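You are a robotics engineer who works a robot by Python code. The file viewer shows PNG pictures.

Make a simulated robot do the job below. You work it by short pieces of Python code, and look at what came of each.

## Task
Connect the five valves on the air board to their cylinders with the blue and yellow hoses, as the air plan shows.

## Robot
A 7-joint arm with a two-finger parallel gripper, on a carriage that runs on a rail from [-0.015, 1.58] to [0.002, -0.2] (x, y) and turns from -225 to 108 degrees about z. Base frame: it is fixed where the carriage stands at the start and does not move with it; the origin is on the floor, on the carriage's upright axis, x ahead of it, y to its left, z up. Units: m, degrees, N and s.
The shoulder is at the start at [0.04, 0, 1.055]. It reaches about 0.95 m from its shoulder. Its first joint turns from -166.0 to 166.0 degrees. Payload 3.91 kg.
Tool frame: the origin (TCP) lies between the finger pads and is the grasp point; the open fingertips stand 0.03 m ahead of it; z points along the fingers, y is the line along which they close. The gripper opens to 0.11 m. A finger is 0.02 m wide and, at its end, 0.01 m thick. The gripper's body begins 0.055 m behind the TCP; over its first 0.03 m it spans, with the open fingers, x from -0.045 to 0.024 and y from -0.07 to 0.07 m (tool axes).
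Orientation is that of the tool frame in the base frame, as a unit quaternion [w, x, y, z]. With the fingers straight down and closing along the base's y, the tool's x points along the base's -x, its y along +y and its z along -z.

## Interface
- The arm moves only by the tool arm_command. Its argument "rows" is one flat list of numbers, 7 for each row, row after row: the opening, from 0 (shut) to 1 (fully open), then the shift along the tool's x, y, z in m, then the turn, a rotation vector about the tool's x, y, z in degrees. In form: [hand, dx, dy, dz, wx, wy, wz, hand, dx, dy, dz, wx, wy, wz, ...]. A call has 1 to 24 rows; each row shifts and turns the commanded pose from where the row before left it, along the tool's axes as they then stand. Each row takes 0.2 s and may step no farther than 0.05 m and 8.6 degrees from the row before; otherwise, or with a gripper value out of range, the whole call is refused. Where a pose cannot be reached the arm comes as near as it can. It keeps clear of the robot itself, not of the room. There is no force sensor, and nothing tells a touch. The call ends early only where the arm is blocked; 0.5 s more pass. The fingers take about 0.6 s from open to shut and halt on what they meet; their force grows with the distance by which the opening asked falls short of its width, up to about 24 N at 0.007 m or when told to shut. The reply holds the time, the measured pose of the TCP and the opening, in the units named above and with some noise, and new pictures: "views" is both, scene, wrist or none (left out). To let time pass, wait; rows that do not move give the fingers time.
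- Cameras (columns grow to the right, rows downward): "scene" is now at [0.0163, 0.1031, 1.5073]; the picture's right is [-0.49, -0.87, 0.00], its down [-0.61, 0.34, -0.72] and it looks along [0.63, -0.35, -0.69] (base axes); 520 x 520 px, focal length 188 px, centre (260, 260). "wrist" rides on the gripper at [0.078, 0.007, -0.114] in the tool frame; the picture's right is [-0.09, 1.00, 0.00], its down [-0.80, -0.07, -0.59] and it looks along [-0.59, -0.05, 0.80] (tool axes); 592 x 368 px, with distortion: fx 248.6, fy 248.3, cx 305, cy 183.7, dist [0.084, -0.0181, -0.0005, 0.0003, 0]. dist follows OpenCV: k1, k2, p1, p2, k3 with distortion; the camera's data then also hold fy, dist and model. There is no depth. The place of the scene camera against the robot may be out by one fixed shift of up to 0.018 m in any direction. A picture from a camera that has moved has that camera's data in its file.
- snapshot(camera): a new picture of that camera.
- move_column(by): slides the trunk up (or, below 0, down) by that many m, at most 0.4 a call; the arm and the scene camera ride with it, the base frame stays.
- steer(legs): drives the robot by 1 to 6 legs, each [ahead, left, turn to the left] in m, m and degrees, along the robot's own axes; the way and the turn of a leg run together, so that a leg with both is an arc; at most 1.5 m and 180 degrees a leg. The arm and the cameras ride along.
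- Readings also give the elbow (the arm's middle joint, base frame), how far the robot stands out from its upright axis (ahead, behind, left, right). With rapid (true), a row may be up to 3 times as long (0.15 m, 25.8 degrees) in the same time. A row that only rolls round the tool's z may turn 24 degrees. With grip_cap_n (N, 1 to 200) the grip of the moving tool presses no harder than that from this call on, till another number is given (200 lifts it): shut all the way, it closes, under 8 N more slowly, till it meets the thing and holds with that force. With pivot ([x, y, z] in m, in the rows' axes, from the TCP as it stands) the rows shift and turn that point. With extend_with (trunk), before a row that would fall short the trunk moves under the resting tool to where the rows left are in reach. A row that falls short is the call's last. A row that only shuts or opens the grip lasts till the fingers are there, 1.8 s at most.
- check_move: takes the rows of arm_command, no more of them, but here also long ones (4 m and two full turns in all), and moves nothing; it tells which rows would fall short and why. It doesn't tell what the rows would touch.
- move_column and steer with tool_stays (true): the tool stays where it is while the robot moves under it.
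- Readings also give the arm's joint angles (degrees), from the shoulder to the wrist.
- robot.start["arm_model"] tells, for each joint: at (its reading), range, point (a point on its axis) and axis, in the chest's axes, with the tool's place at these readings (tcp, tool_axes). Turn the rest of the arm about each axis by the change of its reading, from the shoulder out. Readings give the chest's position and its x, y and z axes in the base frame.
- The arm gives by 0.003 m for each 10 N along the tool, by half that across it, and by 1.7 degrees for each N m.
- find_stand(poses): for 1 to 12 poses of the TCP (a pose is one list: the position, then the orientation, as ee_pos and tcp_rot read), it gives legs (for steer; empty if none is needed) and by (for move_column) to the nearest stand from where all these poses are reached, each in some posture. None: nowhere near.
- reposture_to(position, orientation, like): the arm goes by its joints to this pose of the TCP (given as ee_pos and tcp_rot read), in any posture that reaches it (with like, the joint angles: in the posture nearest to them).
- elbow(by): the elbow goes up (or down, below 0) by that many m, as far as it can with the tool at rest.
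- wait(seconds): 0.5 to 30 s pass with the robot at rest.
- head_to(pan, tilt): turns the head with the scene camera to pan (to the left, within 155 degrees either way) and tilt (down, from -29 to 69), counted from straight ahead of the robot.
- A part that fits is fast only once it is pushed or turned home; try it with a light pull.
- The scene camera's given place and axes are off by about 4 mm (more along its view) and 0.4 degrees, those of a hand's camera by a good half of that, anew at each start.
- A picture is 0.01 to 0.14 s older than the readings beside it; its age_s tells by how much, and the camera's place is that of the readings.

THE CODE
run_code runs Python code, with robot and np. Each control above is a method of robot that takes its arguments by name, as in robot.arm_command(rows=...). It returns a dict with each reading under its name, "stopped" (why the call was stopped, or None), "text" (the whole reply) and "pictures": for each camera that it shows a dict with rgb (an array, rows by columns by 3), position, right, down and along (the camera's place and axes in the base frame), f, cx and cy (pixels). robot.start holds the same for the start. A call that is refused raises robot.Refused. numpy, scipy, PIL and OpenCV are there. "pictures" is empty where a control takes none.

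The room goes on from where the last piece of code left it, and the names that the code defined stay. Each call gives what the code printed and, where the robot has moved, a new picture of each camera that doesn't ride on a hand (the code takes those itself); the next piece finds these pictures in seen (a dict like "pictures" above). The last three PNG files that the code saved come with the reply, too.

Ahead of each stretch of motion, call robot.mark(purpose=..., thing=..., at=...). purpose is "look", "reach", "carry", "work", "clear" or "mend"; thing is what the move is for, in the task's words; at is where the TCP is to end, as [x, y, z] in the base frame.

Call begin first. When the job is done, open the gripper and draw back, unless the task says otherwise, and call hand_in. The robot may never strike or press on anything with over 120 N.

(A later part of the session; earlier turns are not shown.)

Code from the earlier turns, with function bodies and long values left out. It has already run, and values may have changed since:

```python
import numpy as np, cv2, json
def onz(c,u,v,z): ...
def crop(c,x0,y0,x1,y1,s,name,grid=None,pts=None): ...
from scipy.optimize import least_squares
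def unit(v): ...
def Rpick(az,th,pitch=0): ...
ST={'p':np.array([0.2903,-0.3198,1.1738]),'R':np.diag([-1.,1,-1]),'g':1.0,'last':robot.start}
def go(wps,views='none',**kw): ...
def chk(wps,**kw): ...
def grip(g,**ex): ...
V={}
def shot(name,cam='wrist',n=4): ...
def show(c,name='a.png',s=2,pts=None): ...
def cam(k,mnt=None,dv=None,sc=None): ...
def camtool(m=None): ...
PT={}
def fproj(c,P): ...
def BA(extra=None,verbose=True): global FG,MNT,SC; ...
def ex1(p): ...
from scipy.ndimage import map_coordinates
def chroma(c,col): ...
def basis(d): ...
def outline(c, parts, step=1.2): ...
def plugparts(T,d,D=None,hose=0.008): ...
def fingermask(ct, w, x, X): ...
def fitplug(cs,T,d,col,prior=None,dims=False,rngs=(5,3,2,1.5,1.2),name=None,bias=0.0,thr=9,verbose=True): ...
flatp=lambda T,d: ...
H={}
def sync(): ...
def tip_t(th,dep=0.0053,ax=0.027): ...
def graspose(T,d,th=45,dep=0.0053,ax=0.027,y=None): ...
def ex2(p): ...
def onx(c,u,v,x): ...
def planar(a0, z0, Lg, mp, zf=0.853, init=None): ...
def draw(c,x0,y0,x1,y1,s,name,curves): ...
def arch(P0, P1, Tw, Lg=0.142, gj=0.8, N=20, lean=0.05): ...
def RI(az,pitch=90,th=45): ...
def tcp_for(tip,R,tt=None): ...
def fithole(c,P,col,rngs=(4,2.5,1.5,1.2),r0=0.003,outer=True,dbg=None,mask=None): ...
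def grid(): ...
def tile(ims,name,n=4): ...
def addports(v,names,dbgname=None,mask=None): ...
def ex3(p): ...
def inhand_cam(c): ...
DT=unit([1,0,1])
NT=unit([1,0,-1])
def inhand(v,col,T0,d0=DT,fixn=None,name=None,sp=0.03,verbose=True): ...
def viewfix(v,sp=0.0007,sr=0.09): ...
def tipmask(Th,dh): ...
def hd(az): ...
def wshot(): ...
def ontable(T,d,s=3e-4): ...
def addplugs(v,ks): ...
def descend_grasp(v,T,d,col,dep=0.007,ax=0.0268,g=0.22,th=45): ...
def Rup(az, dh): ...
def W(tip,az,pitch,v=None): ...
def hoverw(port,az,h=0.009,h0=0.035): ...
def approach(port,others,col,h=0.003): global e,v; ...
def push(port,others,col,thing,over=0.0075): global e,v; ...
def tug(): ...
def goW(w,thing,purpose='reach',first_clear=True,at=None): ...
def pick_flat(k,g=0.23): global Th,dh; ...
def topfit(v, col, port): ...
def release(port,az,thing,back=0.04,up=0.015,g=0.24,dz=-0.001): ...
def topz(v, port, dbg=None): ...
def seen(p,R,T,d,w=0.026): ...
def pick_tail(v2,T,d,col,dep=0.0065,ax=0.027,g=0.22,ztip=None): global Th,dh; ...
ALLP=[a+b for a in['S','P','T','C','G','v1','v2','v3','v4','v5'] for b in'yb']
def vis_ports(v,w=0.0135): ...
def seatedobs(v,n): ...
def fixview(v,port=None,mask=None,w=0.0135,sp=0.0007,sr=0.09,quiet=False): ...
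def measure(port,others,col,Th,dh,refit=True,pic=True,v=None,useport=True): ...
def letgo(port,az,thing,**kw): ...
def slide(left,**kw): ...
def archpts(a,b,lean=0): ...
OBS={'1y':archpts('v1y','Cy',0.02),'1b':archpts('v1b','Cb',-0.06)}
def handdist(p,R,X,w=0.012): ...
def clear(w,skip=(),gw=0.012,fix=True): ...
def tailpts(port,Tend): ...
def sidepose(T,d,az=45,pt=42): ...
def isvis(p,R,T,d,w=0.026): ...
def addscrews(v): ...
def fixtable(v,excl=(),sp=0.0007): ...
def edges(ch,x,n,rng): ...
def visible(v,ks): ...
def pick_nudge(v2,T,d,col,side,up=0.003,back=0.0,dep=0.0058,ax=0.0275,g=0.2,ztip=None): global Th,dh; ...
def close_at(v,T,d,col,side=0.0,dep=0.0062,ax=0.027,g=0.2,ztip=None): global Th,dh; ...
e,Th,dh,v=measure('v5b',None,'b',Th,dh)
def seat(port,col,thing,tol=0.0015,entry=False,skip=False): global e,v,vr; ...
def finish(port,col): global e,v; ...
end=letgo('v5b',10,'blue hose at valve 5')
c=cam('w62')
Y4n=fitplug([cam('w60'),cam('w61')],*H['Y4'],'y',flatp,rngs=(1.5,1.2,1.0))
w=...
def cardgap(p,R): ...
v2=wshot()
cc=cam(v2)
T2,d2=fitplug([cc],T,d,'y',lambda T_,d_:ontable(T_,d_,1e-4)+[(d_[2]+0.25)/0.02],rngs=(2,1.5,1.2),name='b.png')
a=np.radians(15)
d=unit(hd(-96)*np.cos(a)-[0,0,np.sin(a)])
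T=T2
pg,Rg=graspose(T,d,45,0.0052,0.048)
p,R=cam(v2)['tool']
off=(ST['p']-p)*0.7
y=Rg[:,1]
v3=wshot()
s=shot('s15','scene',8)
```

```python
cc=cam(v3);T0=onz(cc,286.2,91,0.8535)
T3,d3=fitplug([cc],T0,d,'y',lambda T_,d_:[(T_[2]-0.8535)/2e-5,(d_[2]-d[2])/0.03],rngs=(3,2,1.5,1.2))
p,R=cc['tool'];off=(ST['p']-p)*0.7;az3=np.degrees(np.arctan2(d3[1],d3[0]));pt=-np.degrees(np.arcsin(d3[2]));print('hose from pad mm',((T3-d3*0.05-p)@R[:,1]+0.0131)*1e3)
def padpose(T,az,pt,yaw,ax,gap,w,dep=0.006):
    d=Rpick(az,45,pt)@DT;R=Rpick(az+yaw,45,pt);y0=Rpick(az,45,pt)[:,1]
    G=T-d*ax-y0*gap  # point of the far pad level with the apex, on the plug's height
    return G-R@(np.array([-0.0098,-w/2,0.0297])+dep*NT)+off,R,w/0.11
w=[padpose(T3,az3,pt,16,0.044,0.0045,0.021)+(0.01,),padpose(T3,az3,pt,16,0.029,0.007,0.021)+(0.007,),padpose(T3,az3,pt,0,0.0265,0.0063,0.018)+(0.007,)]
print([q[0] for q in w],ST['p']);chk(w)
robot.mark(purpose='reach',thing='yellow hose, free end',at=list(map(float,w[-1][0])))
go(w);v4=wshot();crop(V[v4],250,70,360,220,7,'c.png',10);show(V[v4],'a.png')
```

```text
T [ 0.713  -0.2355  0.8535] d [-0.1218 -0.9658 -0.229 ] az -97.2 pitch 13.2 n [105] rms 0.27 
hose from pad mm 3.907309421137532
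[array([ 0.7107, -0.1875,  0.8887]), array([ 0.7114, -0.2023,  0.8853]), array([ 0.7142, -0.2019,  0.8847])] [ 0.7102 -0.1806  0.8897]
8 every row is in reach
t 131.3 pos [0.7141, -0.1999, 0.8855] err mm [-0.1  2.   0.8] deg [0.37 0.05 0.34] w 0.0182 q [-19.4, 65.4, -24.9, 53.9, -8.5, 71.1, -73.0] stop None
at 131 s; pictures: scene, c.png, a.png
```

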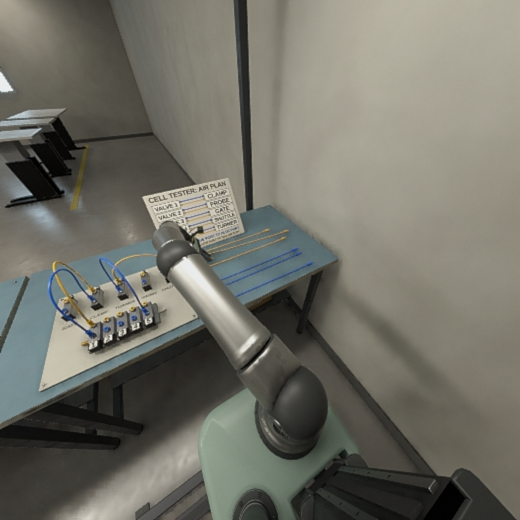

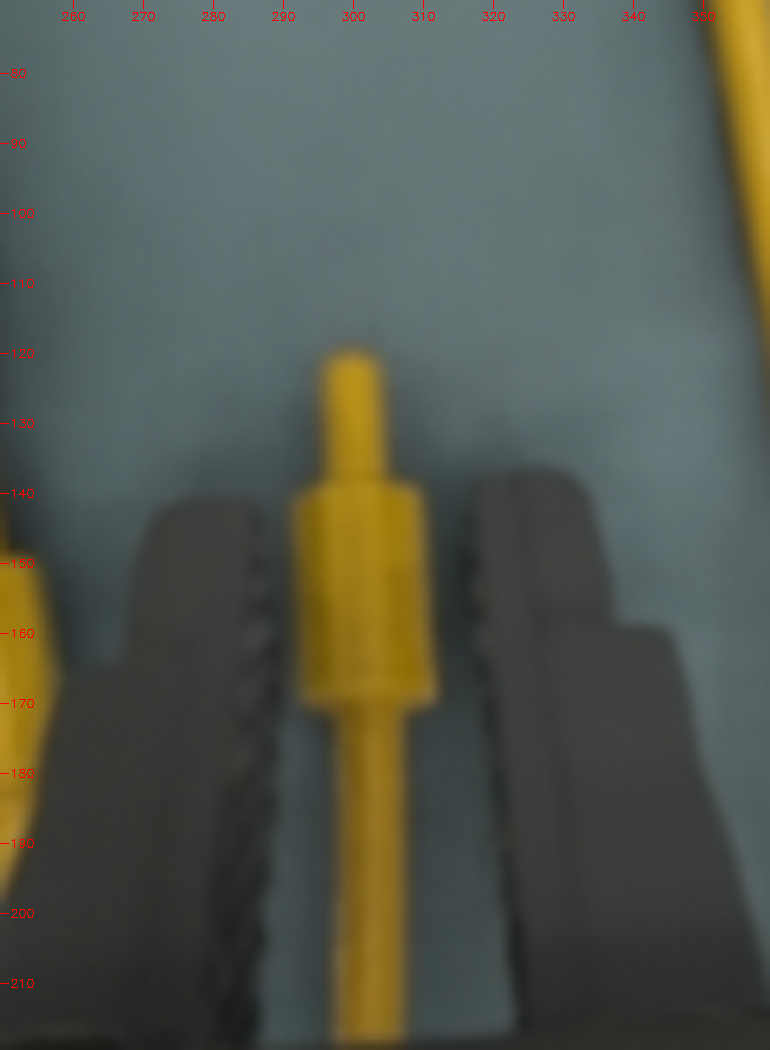

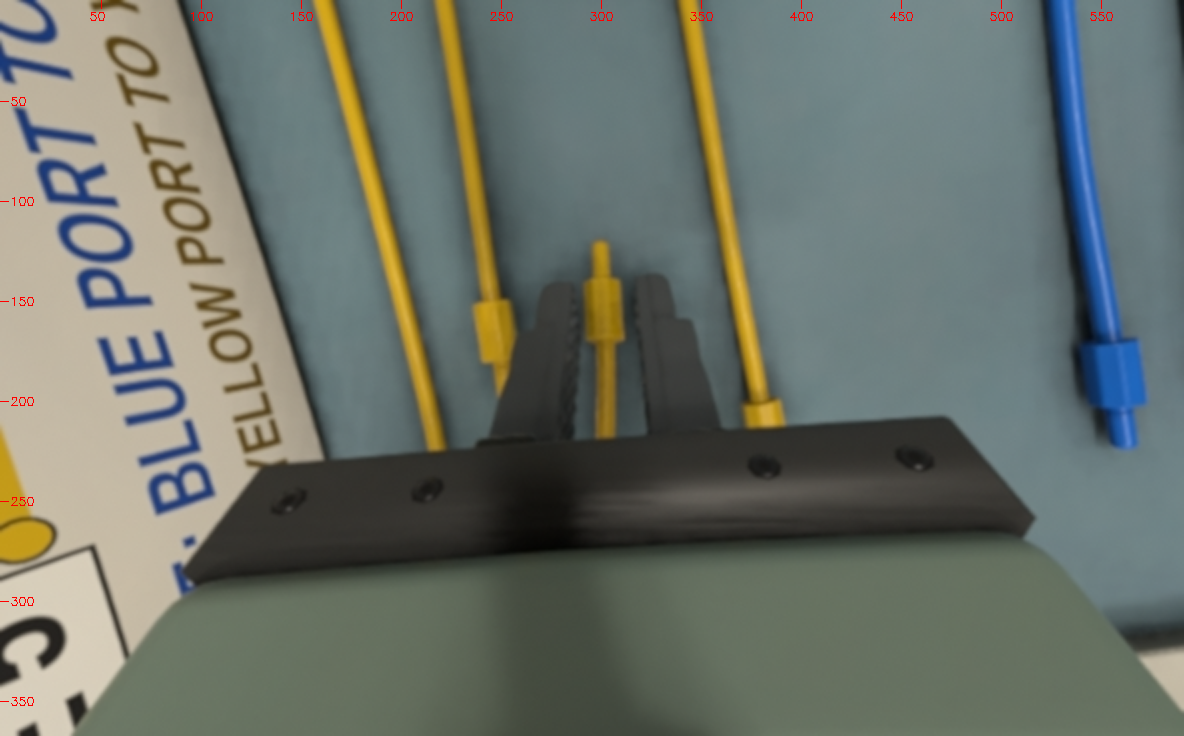

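```python
def record(T,d,col,ztip,excl=()):
    global Th,dh
    v3=wshot();fixtable(v3,excl,sp=0.0005);cc=cam(v3);cc['w']=0.0135;p,R=cc['tool'];T0=T-R[:,1]*((T-p)@R[:,1])
    d0=unit(d-R[:,1]*(d@R[:,1]))
    T3,d3=fitplug([cc],T0,d0,col,lambda T_,d_:[(T_[2]-ztip)/2e-5,(d_[2]-d[2])/0.003],rngs=(4,3,2,1.5,1.2),name='b.png')
    Th=R.T@(T3-p);dh=R.T@d3
    print('in hand: axial %.1f depth %.1f side %.1f tilt %.1f yaw %.1f'%(Th@DT*1e3,Th@NT*1e3,Th[1]*1e3,np.degrees(np.arcsin(dh@NT)),np.degrees(np.arcsin(dh[1]))));show(V[v3],'a.png')
go([(ST['p']+[0,0,-0.0012],None,None)]);grip(0.0)
record(T3,d3,'y',0.8535,('Y2',))
del OBS['tailTy']
for az in(65,75,85):
    w=[W([0.705,-0.22,0.895],83,20,0.03),W([0.64,-0.12,0.965],80,52),W([0.56,0.0,0.975],az,84)]+hoverw('v5y',az,h=0.007,h0=0.03)
    clear(w+hoverw('v5y',az,-0.012)[1:],skip=('v5y',));chk(w)
```

```text
t 131.9 pos [0.714, -0.2016, 0.8831] err mm [-0.2  0.3 -0.4] deg [ 0.28 -0.02  0.36] w 0.0182 q [-19.4, 65.5, -24.8, 54.0, -8.5, 70.9, -73.1] stop None
t 132.6 pos [0.7138, -0.2021, 0.883] err mm [-0.4 -0.2 -0.5] deg [0.27 0.07 0.08] w 0.0111 q [-19.3, 65.5, -24.8, 53.9, -8.4, 71.1, -72.9] stop None
[] 0
T [ 0.7091 -0.2376  0.8535] d [-0.1298 -0.9652 -0.2272] az -97.7 pitch 13.1 n [109] rms 0.46 
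in hand: axial 42.1 depth -20.5 side 0.3 tilt 0.4 yaw 0.5
{'5b': '7mm finger @34/35 (end 7)', 'ports': '15mm tip @34/35 (end 15)'}
14 every row is in reach
{'5b': '10mm finger @33/34 (end 10)', 'ports': '15mm tip @33/34 (end 15)'}
14 every row is in reach
{'5b': '11mm finger @33/34 (end 11)', 'ports': '16mm tip @33/34 (end 16)'}
14 every row is in reach
at 133 s; pictures: scene, b.png, a.png
```

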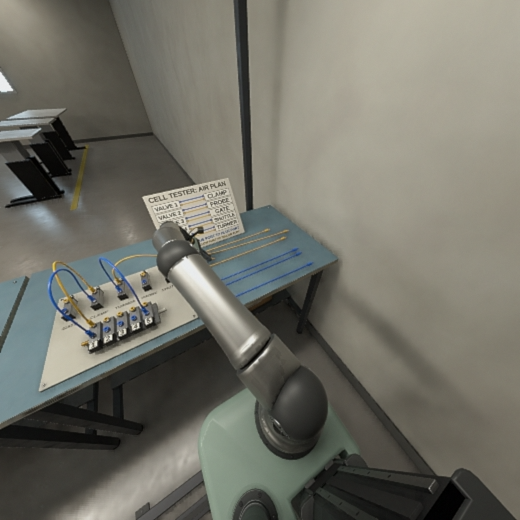

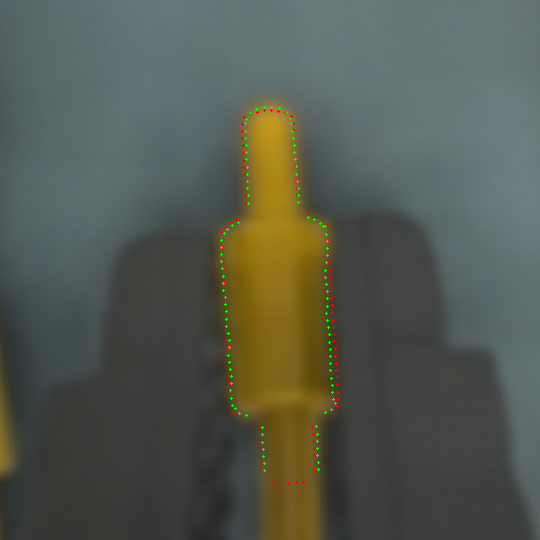

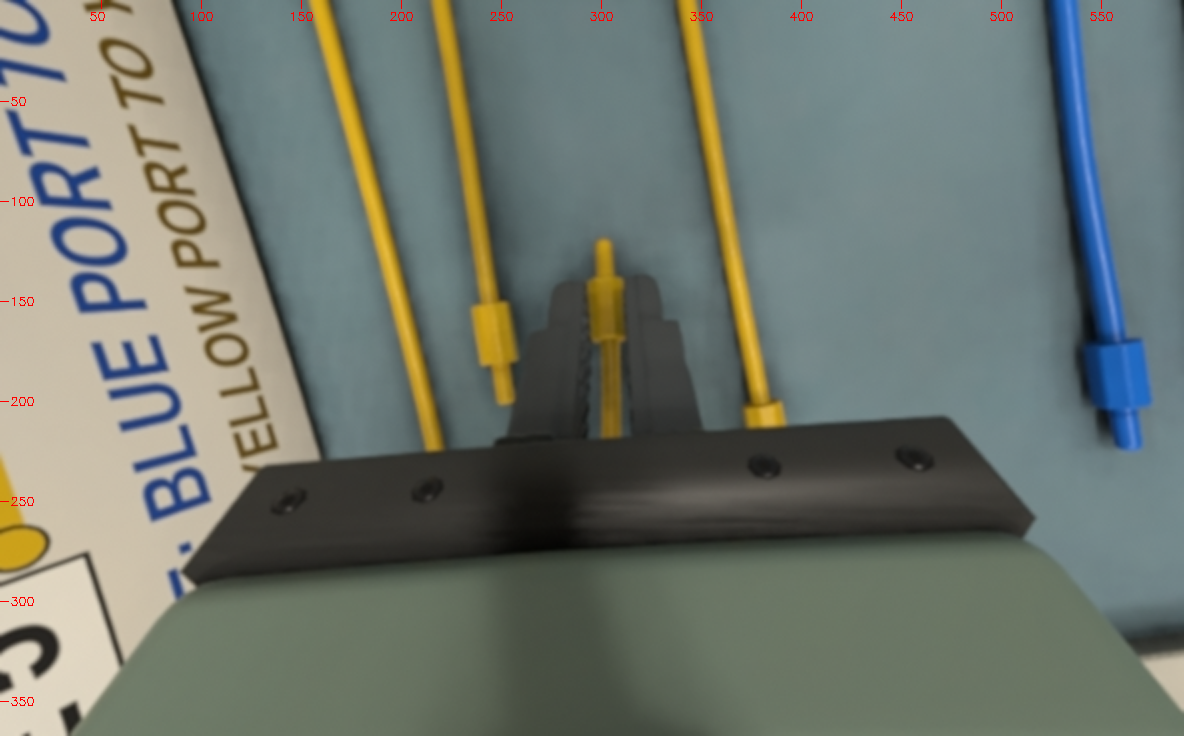

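```python
az=80
w=[W([0.705,-0.22,0.895],83,20,0.03),W([0.64,-0.12,0.965],80,52),W([0.56,0.0,0.975],az,84)]+hoverw('v5y',az,h=0.007,h0=0.03)
goW(w,'yellow hose to valve 5 yellow port','carry')
e,Th,dh,v=measure('v5y',None,'y',Th,dh);show(V[v],'b.png')
```

```text
t 135.7 pos [0.5443, 0.055, 0.9628] err mm [0.8 0.2 2.1] deg [ 0.21  0.41 -0.22] w 0.0111 q [-0.7, 32.3, 15.4, 109.1, 63.2, 37.9, -118.9] stop None
w75 fix mm [-0.1  0.5  0.5] Py(0.2,-0.2) Pb(-0.2,-0.1) v5y(-0.4,0.7) Ty[0.0] Tb[0.1] v5b[1.0]
w75 tip axial 42.03 depth -20.46 side 0.86 mm; tilt 0.5 yaw 1.9
w75 tip-port mm [-0.76  0.17  9.55] dir [-0.032  0.008 -0.999] port in tool (ax,depth,side) [ 9.55  0.13 -0.78]
at 136 s; pictures: scene, a.png, b.png
```

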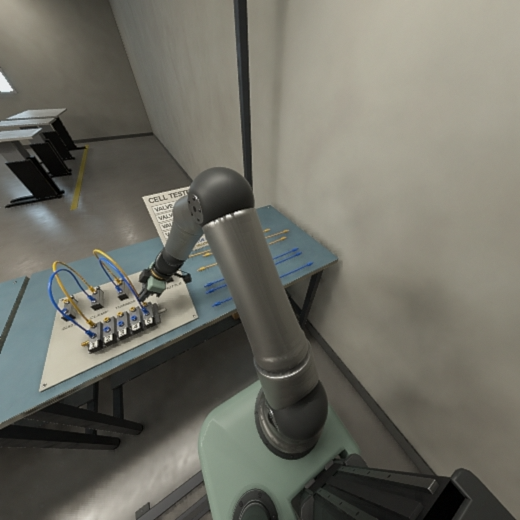

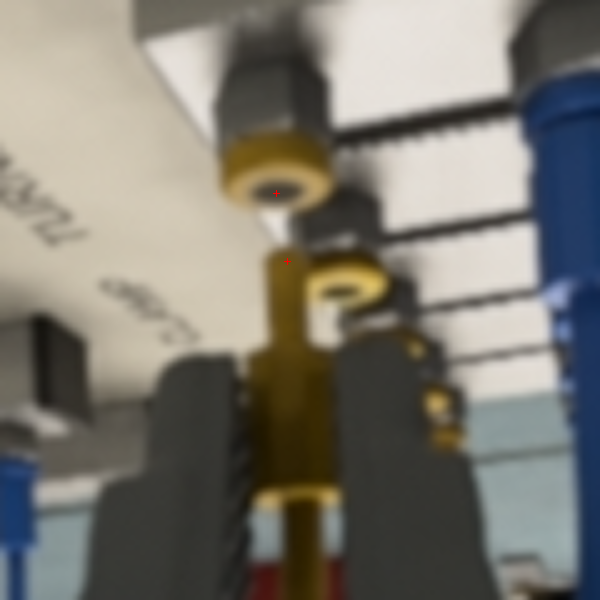

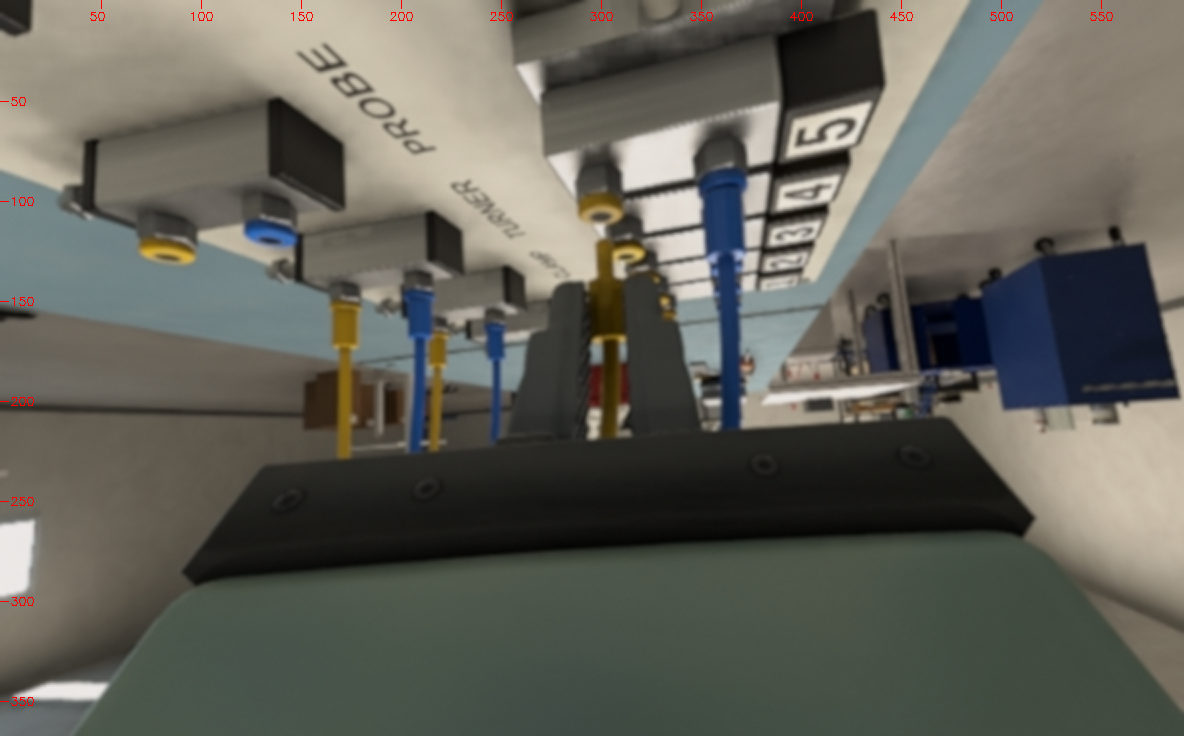

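```python
Th[1]=0.0006;dh=unit(dh*[1,0.4,1]);p,R=cam(v)['tool'];e=p+R@Th-PT['v5y']
seat('v5y','y','yellow hose into valve 5 yellow port')
end=letgo('v5y',80,'yellow hose at valve 5',g=0.2,dz=-0.001)
OBS['5y']=archpts('v5y','Ty')
s=shot('s16','scene',8);draw(cam('s16'),30,230,170,370,7,'a.png',list(OBS.values()))
```

```text
t 136.5 pos [0.5444, 0.0555, 0.9564] err mm [0.4 0.8 2.3] deg [ 0.36  0.39 -0.21] w 0.0111 q [-0.5, 33.0, 15.7, 109.1, 63.6, 37.4, -119.7] stop None
w76 fix mm [-0.1 -0.   0.5] Py(0.1,-0.3) Pb(-0.1,-0.0) v5y(-0.3,0.6) Ty[-0.0] Tb[0.1] v5b[1.2]
w76 tip-port mm [0.08 0.74 3.98] dir [-0.013  0.006 -1.   ] port in tool (ax,depth,side) [ 3.97  0.79 -0.05]
t 137.9 pos [0.5443, 0.0528, 0.9402] err mm [ 0.3 -1.4  9.8] deg [1.14 0.12 0.05] w 0.0111 q [-0.3, 35.2, 15.5, 109.5, 66.8, 37.0, -124.4] stop None
w77 fix mm [0.2 0.3 0.7] Py(0.2,0.1) Pb(-0.2,0.1) Ty[0.0] Tb[0.1]
w77 tip-port mm [  0.04  -0.49 -12.53] dir [-0.007  0.02  -1.   ] port in tool (ax,depth,side) [-12.51  -0.81   0.08]
depth by reading 12.2, top 19.4
t 138.6 pos [0.5441, 0.0535, 0.9403] err mm [ 0.1 -0.7  0.8] deg [-0.02  0.21 -0.13] w 0.0111 q [-1.0, 34.6, 14.9, 109.4, 65.5, 36.7, -122.8] stop None
w78 fix mm [0.  0.5 0.4] Py(0.2,0.1) Pb(-0.2,0.0) Ty[0.0] Tb[0.1]
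w78 tip-port mm [  0.02  -0.36 -12.6 ] dir [-0.009  0.002 -1.   ] port in tool (ax,depth,side) [-12.6   -0.45   0.03]
after pull: moved -0.1 mm, top 19.5
t 139.3 pos [0.5437, 0.0553, 0.9393] err mm [-0.3  1.1  0.8] deg [0.22 0.02 0.07] w 0.0218 q [-0.9, 34.8, 15.2, 109.5, 65.8, 36.6, -123.2] stop None
w79 fix mm [0.4 0.4 1. ] Py(0.2,0.1) Pb(-0.3,0.1) Ty[0.0] Tb[0.0]
top after release 19.3
at 139 s; pictures: scene, b.png, c.png, a.png
```

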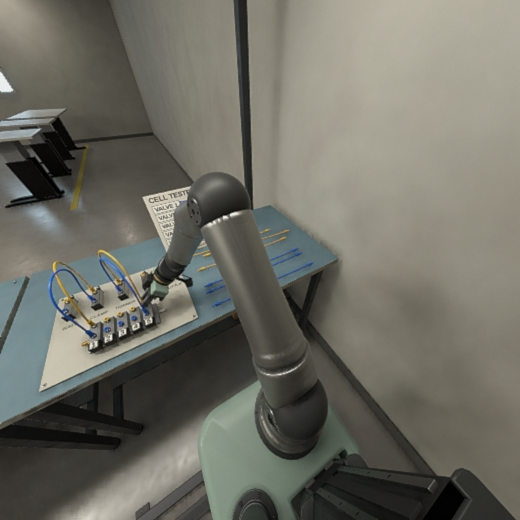

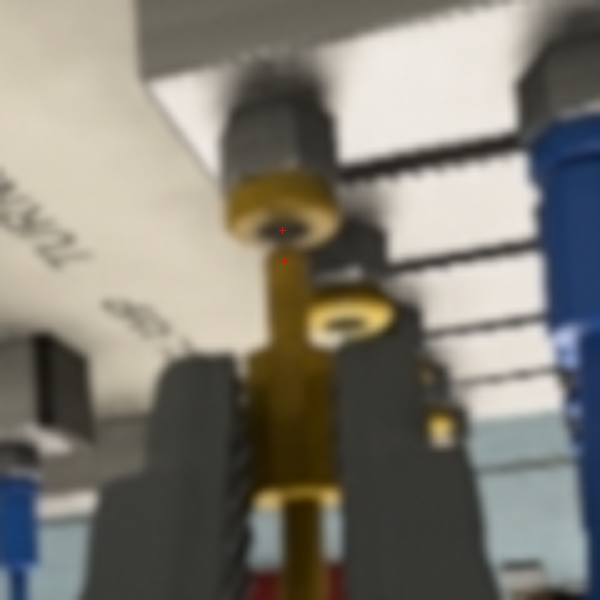

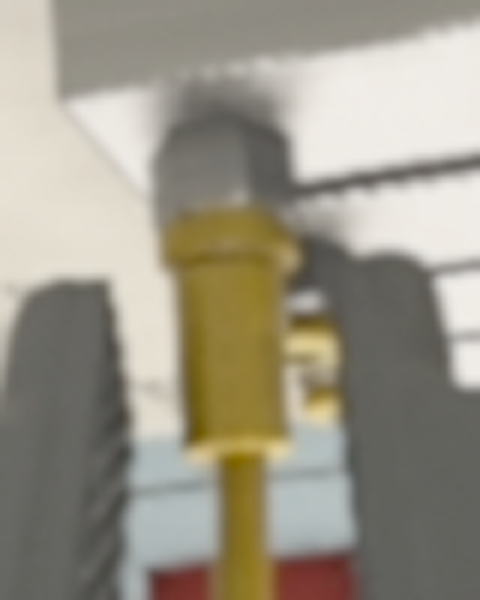

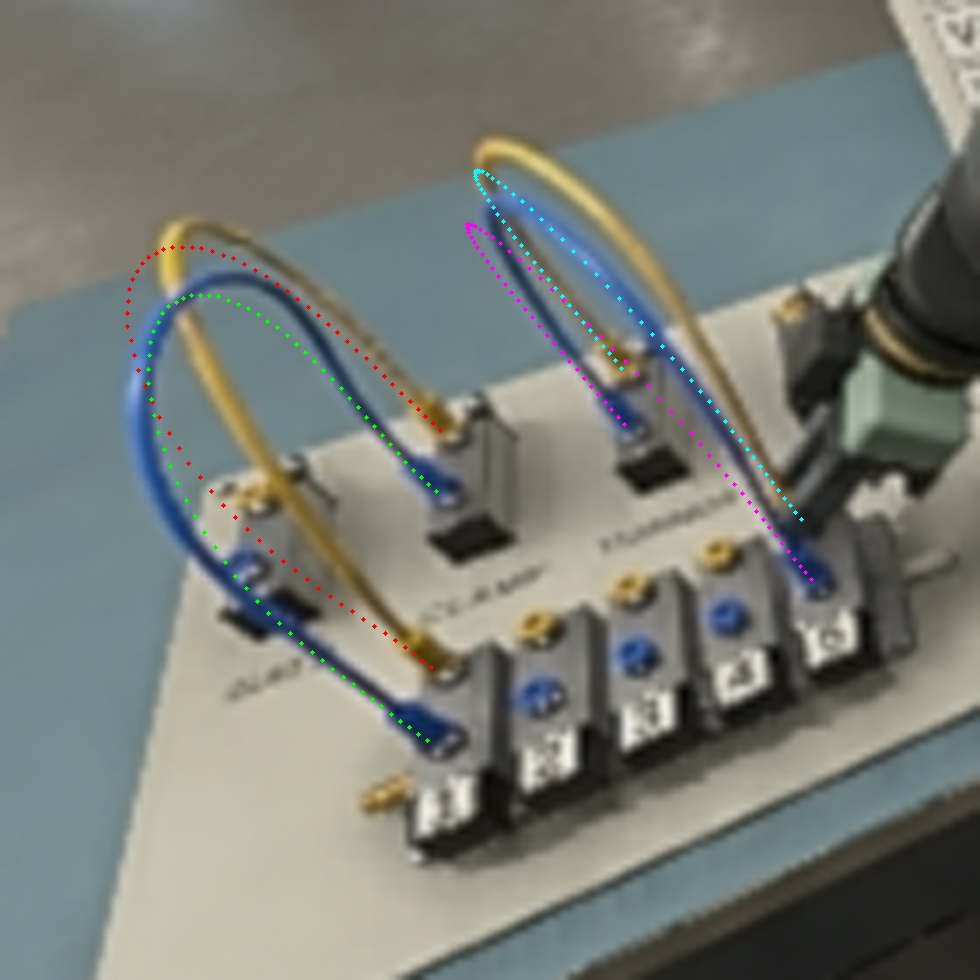

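```python
def archfit(a,b,cs,name=None,X0=None,z0=None):
    # bend the model arch sideways, up and along (three modes each) until it lies on the hose in the pictures
    X=archpts(a,b) if X0 is None else X0;t=np.linspace(0,1,len(X));u=np.clip((t-0.045)/0.91,0,1);e=unit((PT[b]-PT[a])*[1,1,0]);n=np.cross([0,0,1.],e)
    M=np.array([np.sin(np.pi*u)**2,np.sin(np.pi*u)*np.sin(2*np.pi*u),np.sin(np.pi*u)*np.sin(3*np.pi*u)]).T
    DTs=[]
    for c in cs:
        ch=chroma(c,a[-1]);m=(ch>(42 if a[-1]=='y' else 45)).astype(np.uint8);DTs.append(cv2.distanceTransform(1-m,cv2.DIST_L2,3))
    def cur(z): return X+np.outer(M@z[:3],n)+np.outer(M[:,:2]@z[3:5],e)+np.outer(M[:,:2]@z[5:7],[0,0,1])
    def f(z):
        o=[]
        for c,D in zip(cs,DTs):
            x=fproj(c,cur(z));o.append(map_coordinates(D,[x[:,1],x[:,0]],order=1,mode='nearest'))
        return np.r_[np.concatenate(o),z[:3]/0.012,z[3:]/0.004]
    best=min((least_squares(f,np.r_[l,m,np.zeros(5)],x_scale=0.01,loss='soft_l1') for l in(-.04,-.02,0,.02,.04) for m in(-.02,0,.02)),key=lambda s:s.cost)
    print(a,b,np.round(best.x*1e3),round(best.cost,1));return cur(best.x)
cs=[cam('s16')]
for k,(a,b) in {'1y':('v1y','Cy'),'1b':('v1b','Cb'),'5y':('v5y','Ty'),'5b':('v5b','Tb')}.items(): OBS[k]=archfit(a,b,cs)
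draw(cam('s16'),30,230,170,370,7,'a.png',list(OBS.values()))
def endclear(port,az,extra={},h=(0.03,-0.012)):
    out={}
    for n,X in list({**OBS,**extra}.items())+[('ports',np.array([PT[n]+[0,0,-0.004] for n in ALLP if n!=port]))]:
        R=RI(az);ds=[handdist(tcp_for(PT[port]+[0,0,z],R,Th),R,X) for z in h];d=min(ds)
        if d[0]<0.035: out[n]='%.0f %s'%((d[0]-(0.008 if n=='ports' else 0.003))*1e3,d[1])
    print(port,az,out)
for az in(20,30,40,50,60): endclear('Py',az)
for az in(30,40,50,60,75): endclear('Pb',az,{'2y':archpts('v2y','Py')})
for az in(10,20,30,40): endclear('Sy',az,{'2y':archpts('v2y','Py'),'2b':archpts('v2b','Pb')})
for az in(10,20,30,40): endclear('Sb',az,{'2y':archpts('v2y','Py'),'2b':archpts('v2b','Pb'),'4y':archpts('v4y','Sy')})
```

```text
v1y Cy [  4. -28.  14.   1.  20.   2.  12.] 126.6
v1b Cb [ 20. -31.  37.   1.  66.   3.  40.] 160.4
v5y Ty [-33.  17. -21.   1.   5.   2.  57.] 99.7
v5b Tb [-33.  18. -20.   2.   6.   2.  83.] 112.8
Py 20 {'5b': '-11 body', '5y': '-4 back', 'ports': '20 finger'}
Py 30 {'5b': '-3 body', '5y': '6 back', 'ports': '18 finger'}
Py 40 {'5b': '7 body', '5y': '17 back', 'ports': '16 finger'}
Py 50 {'5b': '16 body', '5y': '29 back', 'ports': '15 finger'}
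Py 60 {'5b': '27 body', 'ports': '16 finger'}
Pb 30 {'5b': '5 back', '5y': '-10 back', '2y': '29 tip'}
Pb 40 {'5b': '17 back', '5y': '1 body', '2y': '27 tip'}
Pb 50 {'5b': '28 back', '5y': '12 body', '2y': '25 tip', 'ports': '26 tip'}
Pb 60 {'5y': '20 body', '2y': '24 tip', 'ports': '25 tip'}
Pb 75 {'2y': '22 finger', 'ports': '24 tip'}
Sy 10 {'2b': '26 body', 'ports': '22 finger'}
Sy 20 {'ports': '20 finger'}
Sy 30 {'ports': '18 finger'}
Sy 40 {'ports': '16 finger'}
Sb 10 {'4y': '18 back'}
Sb 20 {'4y': '29 back'}
Sb 30 {'4y': '29 tip'}
Sb 40 {'4y': '27 tip'}
at 139 s; pictures: a.png
```

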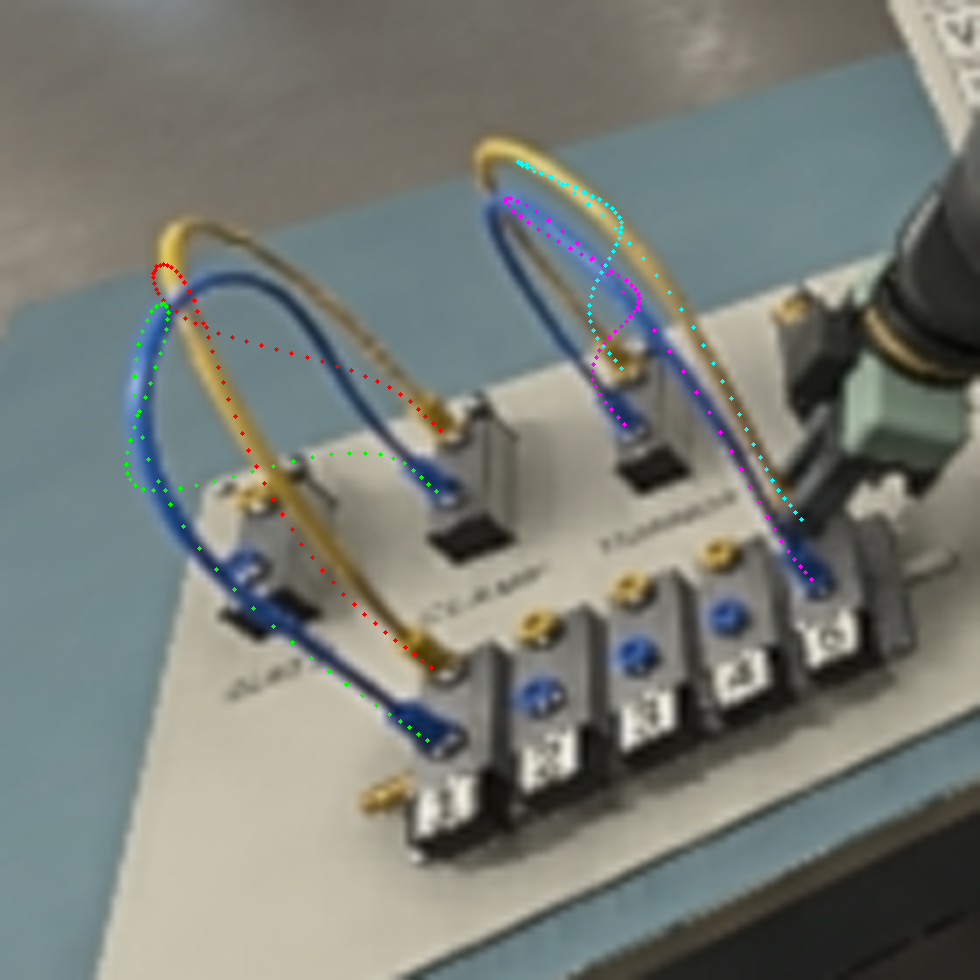

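```python
def archfit(a,b,cs,X0=None):
    X=archpts(a,b) if X0 is None else X0;t=np.linspace(0,1,len(X));u=np.clip((t-0.045)/0.91,0,1);e=unit((PT[b]-PT[a])*[1,1,0]);n=np.cross([0,0,1.],e)
    M=np.array([np.sin(np.pi*u)**2,np.sin(np.pi*u)*np.sin(2*np.pi*u),np.sin(np.pi*u)*np.sin(3*np.pi*u)]).T
    DTs=[]
    for c in cs:
        ch=chroma(c,a[-1])/(c['rgb'].mean(2)+15);ch=cv2.resize(ch.astype(np.float32),None,fx=3,fy=3,interpolation=cv2.INTER_CUBIC);m=(ch>(0.27 if a[-1]=='y' else 0.33)).astype(np.uint8)
        DTs.append((cv2.distanceTransform(1-m,cv2.DIST_L2,3))/3)
    def cur(z): return X+np.outer(M@z[:3],n)+np.outer(M[:,:2]@z[3:5],e)+np.outer(M[:,:2]@z[5:7],[0,0,1])
    def f(z):
        o=[]
        for c,D in zip(cs,DTs):
            x=(fproj(c,cur(z))+.5)*3-.5;o.append(map_coordinates(D,[x[:,1],x[:,0]],order=1,mode='nearest'))
        return np.r_[np.concatenate(o),z[:2]/0.015,z[2]/0.004,z[3]/0.008,z[4:]/0.002]
    best=min((least_squares(f,np.r_[l,m,np.zeros(5)],x_scale=0.01,loss='soft_l1',diff_step=None) for l in(-.04,-.02,0,.02,.04) for m in(-.02,0,.02)),key=lambda s:s.cost)
    print(a,b,np.round(best.x*1e3),round(best.cost,1));return cur(best.x)
for k,(a,b) in {'1y':('v1y','Cy'),'1b':('v1b','Cb'),'5y':('v5y','Ty'),'5b':('v5b','Tb')}.items(): OBS[k]=archfit(a,b,cs+([cam('w75')] if False else []))
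draw(cam('s16'),30,230,170,370,7,'a.png',list(OBS.values()))
for az in(20,30,40,50,60): endclear('Py',az)
for az in(30,40,50,60,75): endclear('Pb',az,{'2y':archpts('v2y','Py')})
for az in(-20,-10,0,10): endclear('v2y',az)
for az in(-20,-10,0,10): endclear('v4y',az,{'2y':archpts('v2y','Py'),'2b':archpts('v2b','Pb')})
```

```text
v1y Cy [ -9. -12.  -3.  15.  -1.   1.  -7.] 73.7
v1b Cb [-15.   9.  -4.   6.   0.   0.   0.] 20.4
v5y Ty [-31.  11. -16.  -0.   1.  -0.   1.] 54.5
v5b Tb [-17.  -5.  -4.   6.   0.   0.   0.] 37.1
Py 20 {'5b': '15 body', '5y': '-4 back', 'ports': '20 finger'}
Py 30 {'5b': '25 body', '5y': '7 back', 'ports': '18 finger'}
Py 40 {'5y': '18 back', 'ports': '16 finger'}
Py 50 {'5y': '29 back', 'ports': '15 finger'}
Py 60 {'ports': '16 finger'}
Pb 30 {'5b': '6 back', '5y': '-12 back', '2y': '29 tip'}
Pb 40 {'5b': '17 back', '5y': '-3 body', '2y': '27 tip'}
Pb 50 {'5b': '28 back', '5y': '3 body', '2y': '25 tip', 'ports': '26 tip'}
Pb 60 {'5y': '11 body', '2y': '24 tip', 'ports': '25 tip'}
Pb 75 {'5y': '26 body', '2y': '22 finger', 'ports': '24 tip'}
v2y -20 {'1y': '3 finger', '1b': '-17 body', 'ports': '15 tip'}
v2y -10 {'1y': '6 finger', '1b': '-15 body', 'ports': '16 tip'}
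v2y 0 {'1y': '8 finger', '1b': '-11 body', 'ports': '16 tip'}
v2y 10 {'1y': '12 finger', '1b': '-6 body', 'ports': '15 tip'}
v4y -20 {'1y': '31 body', '1b': '24 body', '5b': '10 body', '5y': '18 tip', '2y': '5 body', '2b': '-13 body', 'ports': '15 tip'}
v4y -10 {'5b': '2 body', '5y': '16 finger', '2y': '17 body', '2b': '-6 body', 'ports': '16 tip'}
v4y 0 {'5b': '-4 body', '5y': '13 finger', '2y': '30 body', '2b': '2 body', 'ports': '16 tip'}
v4y 10 {'5b': '-9 body', '5y': '10 finger', '2b': '9 body', 'ports': '15 tip'}
at 139 s; pictures: a.png
```

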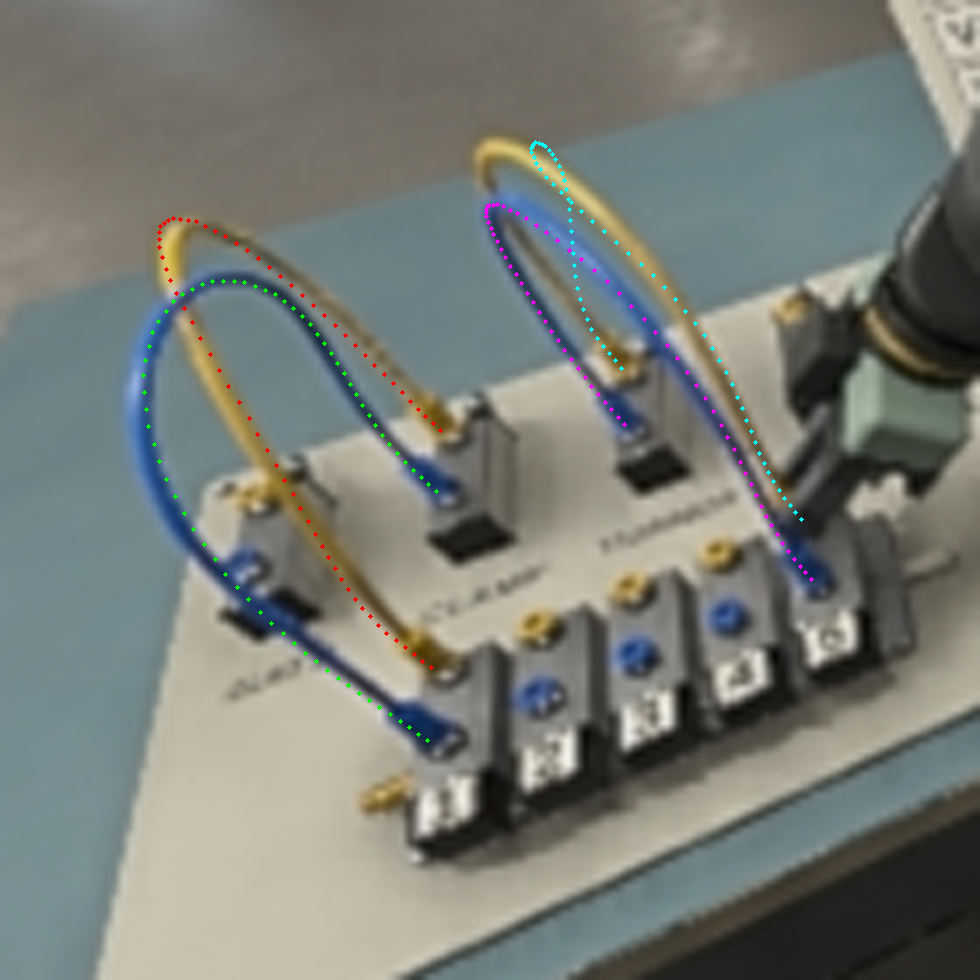

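```python
def archlean(a,b,m1,m2):
    X=archpts(a,b);u=np.clip((np.linspace(0,1,len(X))-0.045)/0.91,0,1);n=np.cross([0,0,1.],unit((PT[b]-PT[a])*[1,1,0]))
    return X+np.outer(m1*np.sin(np.pi*u)**2+m2*np.sin(np.pi*u)*np.sin(2*np.pi*u),n)
OBS['5y']=archlean('v5y','Ty',-0.022,-0.014)
H['Y4']=Y4n
pg,Rg=graspose(*H['Y2'],dep=0.0058,ax=0.0268)
w=[(end,None,0.22,0.03),([0.57,-0.06,0.99],RI(50,62),0.24),([0.645,-0.15,0.975],RI(-45,28),0.24),(pg+[0,0,0.028],Rg,0.24)]
clear(w,gw=0.022,skip=('v5y',));chk(w)
go(w[:1],ease=False);goW(w[1:],'yellow hose, first end',at=pg)
pick_flat('Y2')
for az in(30,34):
    w=[W([0.667,-0.137,0.89],-90,5,0.03),W([0.655,-0.10,0.95],-55,42),W([0.655,-0.04,0.97],5,75),W([0.685,0.035,0.96],az,90)]+hoverw('Py',az,h=0.007,h0=0.03)
    clear(w+hoverw('Py',az,-0.012)[1:],skip=('Py',))
chk(w)
```

```text
{'5b': '14mm finger @0/67 (end 265)', '5y': '5mm tip @0/67 (end 247)', 'ports': '17mm tip @0/67 (end 126)'}
13 every row is in reach
t 140.5 pos [0.5374, 0.0176, 0.9569] err mm [0.4 2.8 2.4] deg [0.22 0.02 0.07] w 0.024 q [2.8, 31.2, 14.2, 112.2, 64.0, 40.2, -124.0] stop None
t 146.6 pos [0.6684, -0.1828, 0.9079] err mm [ 0.2 -0.6  1.1] deg [0.33 0.13 0.16] w 0.0262 q [-2.6, 57.8, -25.0, 72.5, 65.4, 82.4, 47.5] stop None
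view fix mm [0.18 1.07 0.11] deg [ 0.02 -0.02 -0.01] res px [ 0.08 -0.14 -0.21  0.05  0.15  0.07 -0.02 -0.1 ]
T [ 0.6683 -0.1419  0.8567] d [0.0001 1.     0.    ] az 90.0 pitch -0.0 n [83] rms 0.26 
t 147.5 pos [0.6687, -0.1797, 0.8791] err mm [0.6 3.  0.9] deg [0.36 0.16 0.25] w 0.025 q [-2.9, 60.7, -25.5, 72.3, 67.2, 81.4, 45.5] stop None
grasp err mm [0.4 3.1 0.3]
t 148.0 pos [0.6687, -0.1801, 0.8792] err mm [0.6 2.6 1. ] deg [0.33 0.19 0.17] w 0.011 q [-2.8, 60.7, -25.5, 72.3, 67.2, 81.4, 45.5] stop None
view fix mm [-0.03 -0.83  0.93] deg [0.01 0.   0.03] res px [-0.1  -0.04  0.04  0.16  0.06 -0.03]
T [ 0.6681 -0.1415  0.8567] d [-0.0002  1.      0.0002] az 90.0 pitch -0.0 n [98] rms 0.49 
in hand: axial 40.4 depth -23.2 side -0.0 tilt -0.3 yaw 0.2 ['B3', 'B4', 'Y5']
{'5b': '28mm body @55/59 (end 38)', '5y': '-3mm back @55/59 (end 16)', 'ports': '15mm finger @58/59 (end 15)'}
{'5b': '33mm body @56/60 (end 43)', '5y': '2mm back @56/60 (end 25)', 'ports': '14mm finger @59/60 (end 14)'}
24 every row is in reach
at 148 s; pictures: scene, b.png, a.png
```

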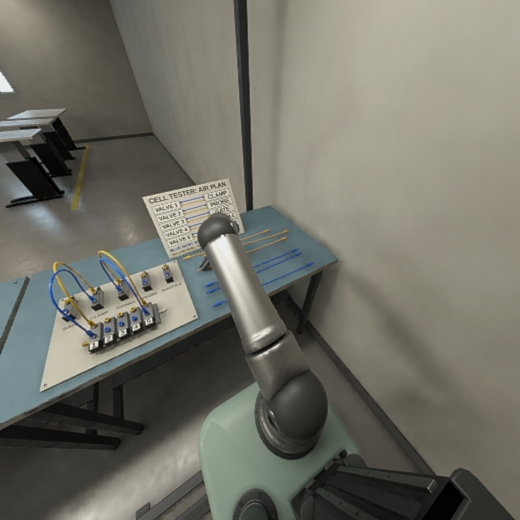

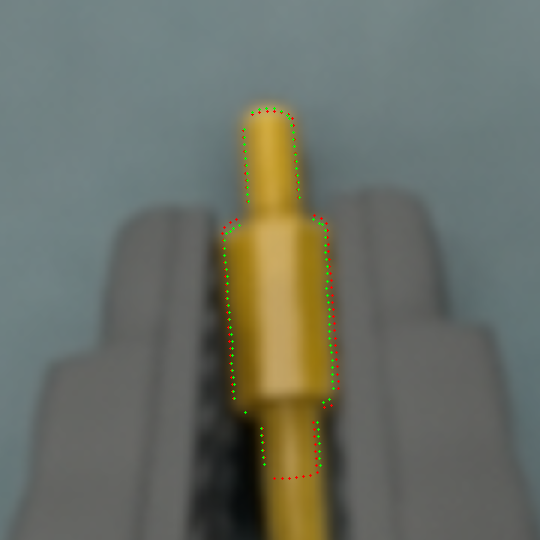

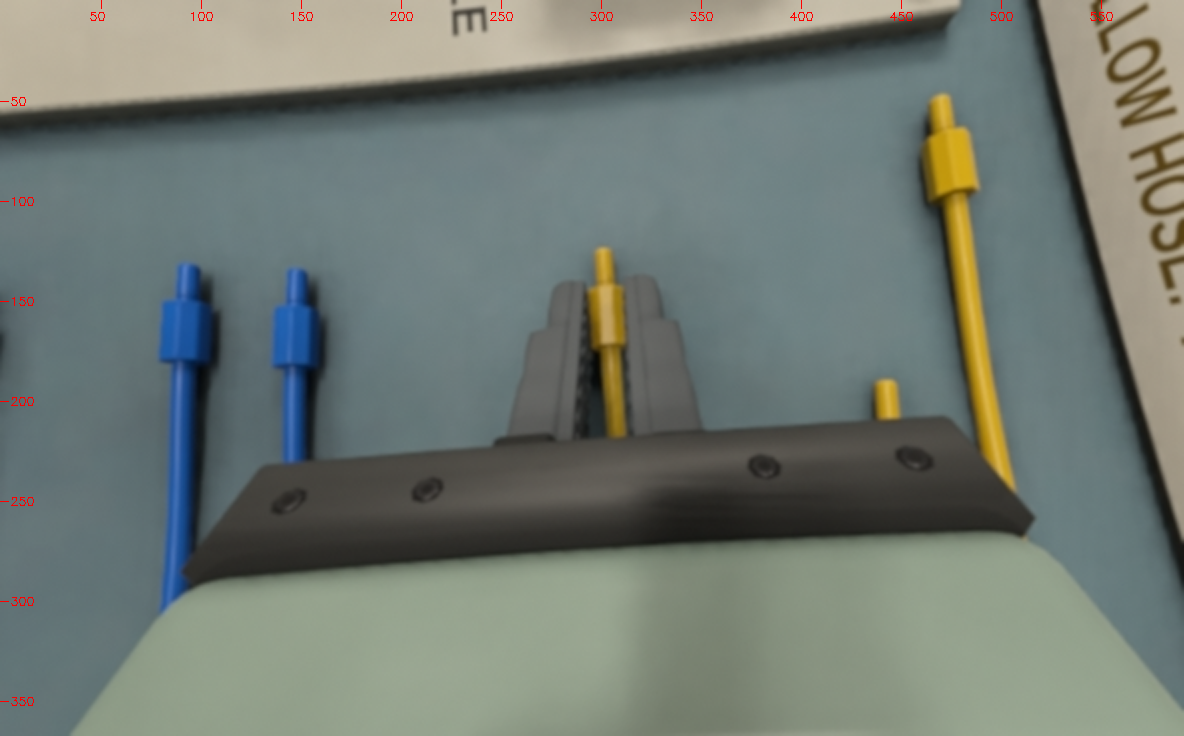

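```python
az=32
w=[W([0.665,-0.137,0.89],-90,5,0.03),W([0.615,-0.075,0.955],-65,42),W([0.625,-0.035,0.97],5,70),W([0.695,0.025,0.955],az,90)]+hoverw('Py',az,h=0.007,h0=0.028)
clear(w+hoverw('Py',az,-0.012)[1:],skip=('Py',));chk(w)
goW(w,'yellow hose to the PROBE yellow port','carry')
e,Th,dh,v=measure('Py',None,'y',Th,dh);show(V[v],'b.png')
s=shot('s17','scene',8);crop(s,110,215,300,310,6,'c.png',10)
```

```text
{'5b': '31mm back @58/61 (end 40)', '5y': '1mm back @57/61 (end 20)', 'ports': '15mm finger @60/61 (end 15)'}
24 every row is in reach
t 153.3 pos [0.6998, 0.0563, 0.9518] err mm [ 2.  -0.4  0.9] deg [0.37 0.24 0.11] w 0.011 q [-7.9, 41.8, 15.1, 92.8, 33.3, 3.8, -49.4] stop None
w82 fix mm [0.1 0.4 0.7] Sy(-0.0,0.0) Py(0.1,-0.3) Pb(-0.0,0.3) Ty[-0.1] Tb[-0.1] Cb[0.1]
w82 tip axial 39.72 depth -23.17 side 0.28 mm; tilt -0.1 yaw 0.3
w82 tip-port mm [0.84 0.79 9.11] dir [-0.007  0.006 -1.   ] port in tool (ax,depth,side) [ 9.11  1.09 -0.26]
at 153 s; pictures: scene, a.png, b.png, c.png
```

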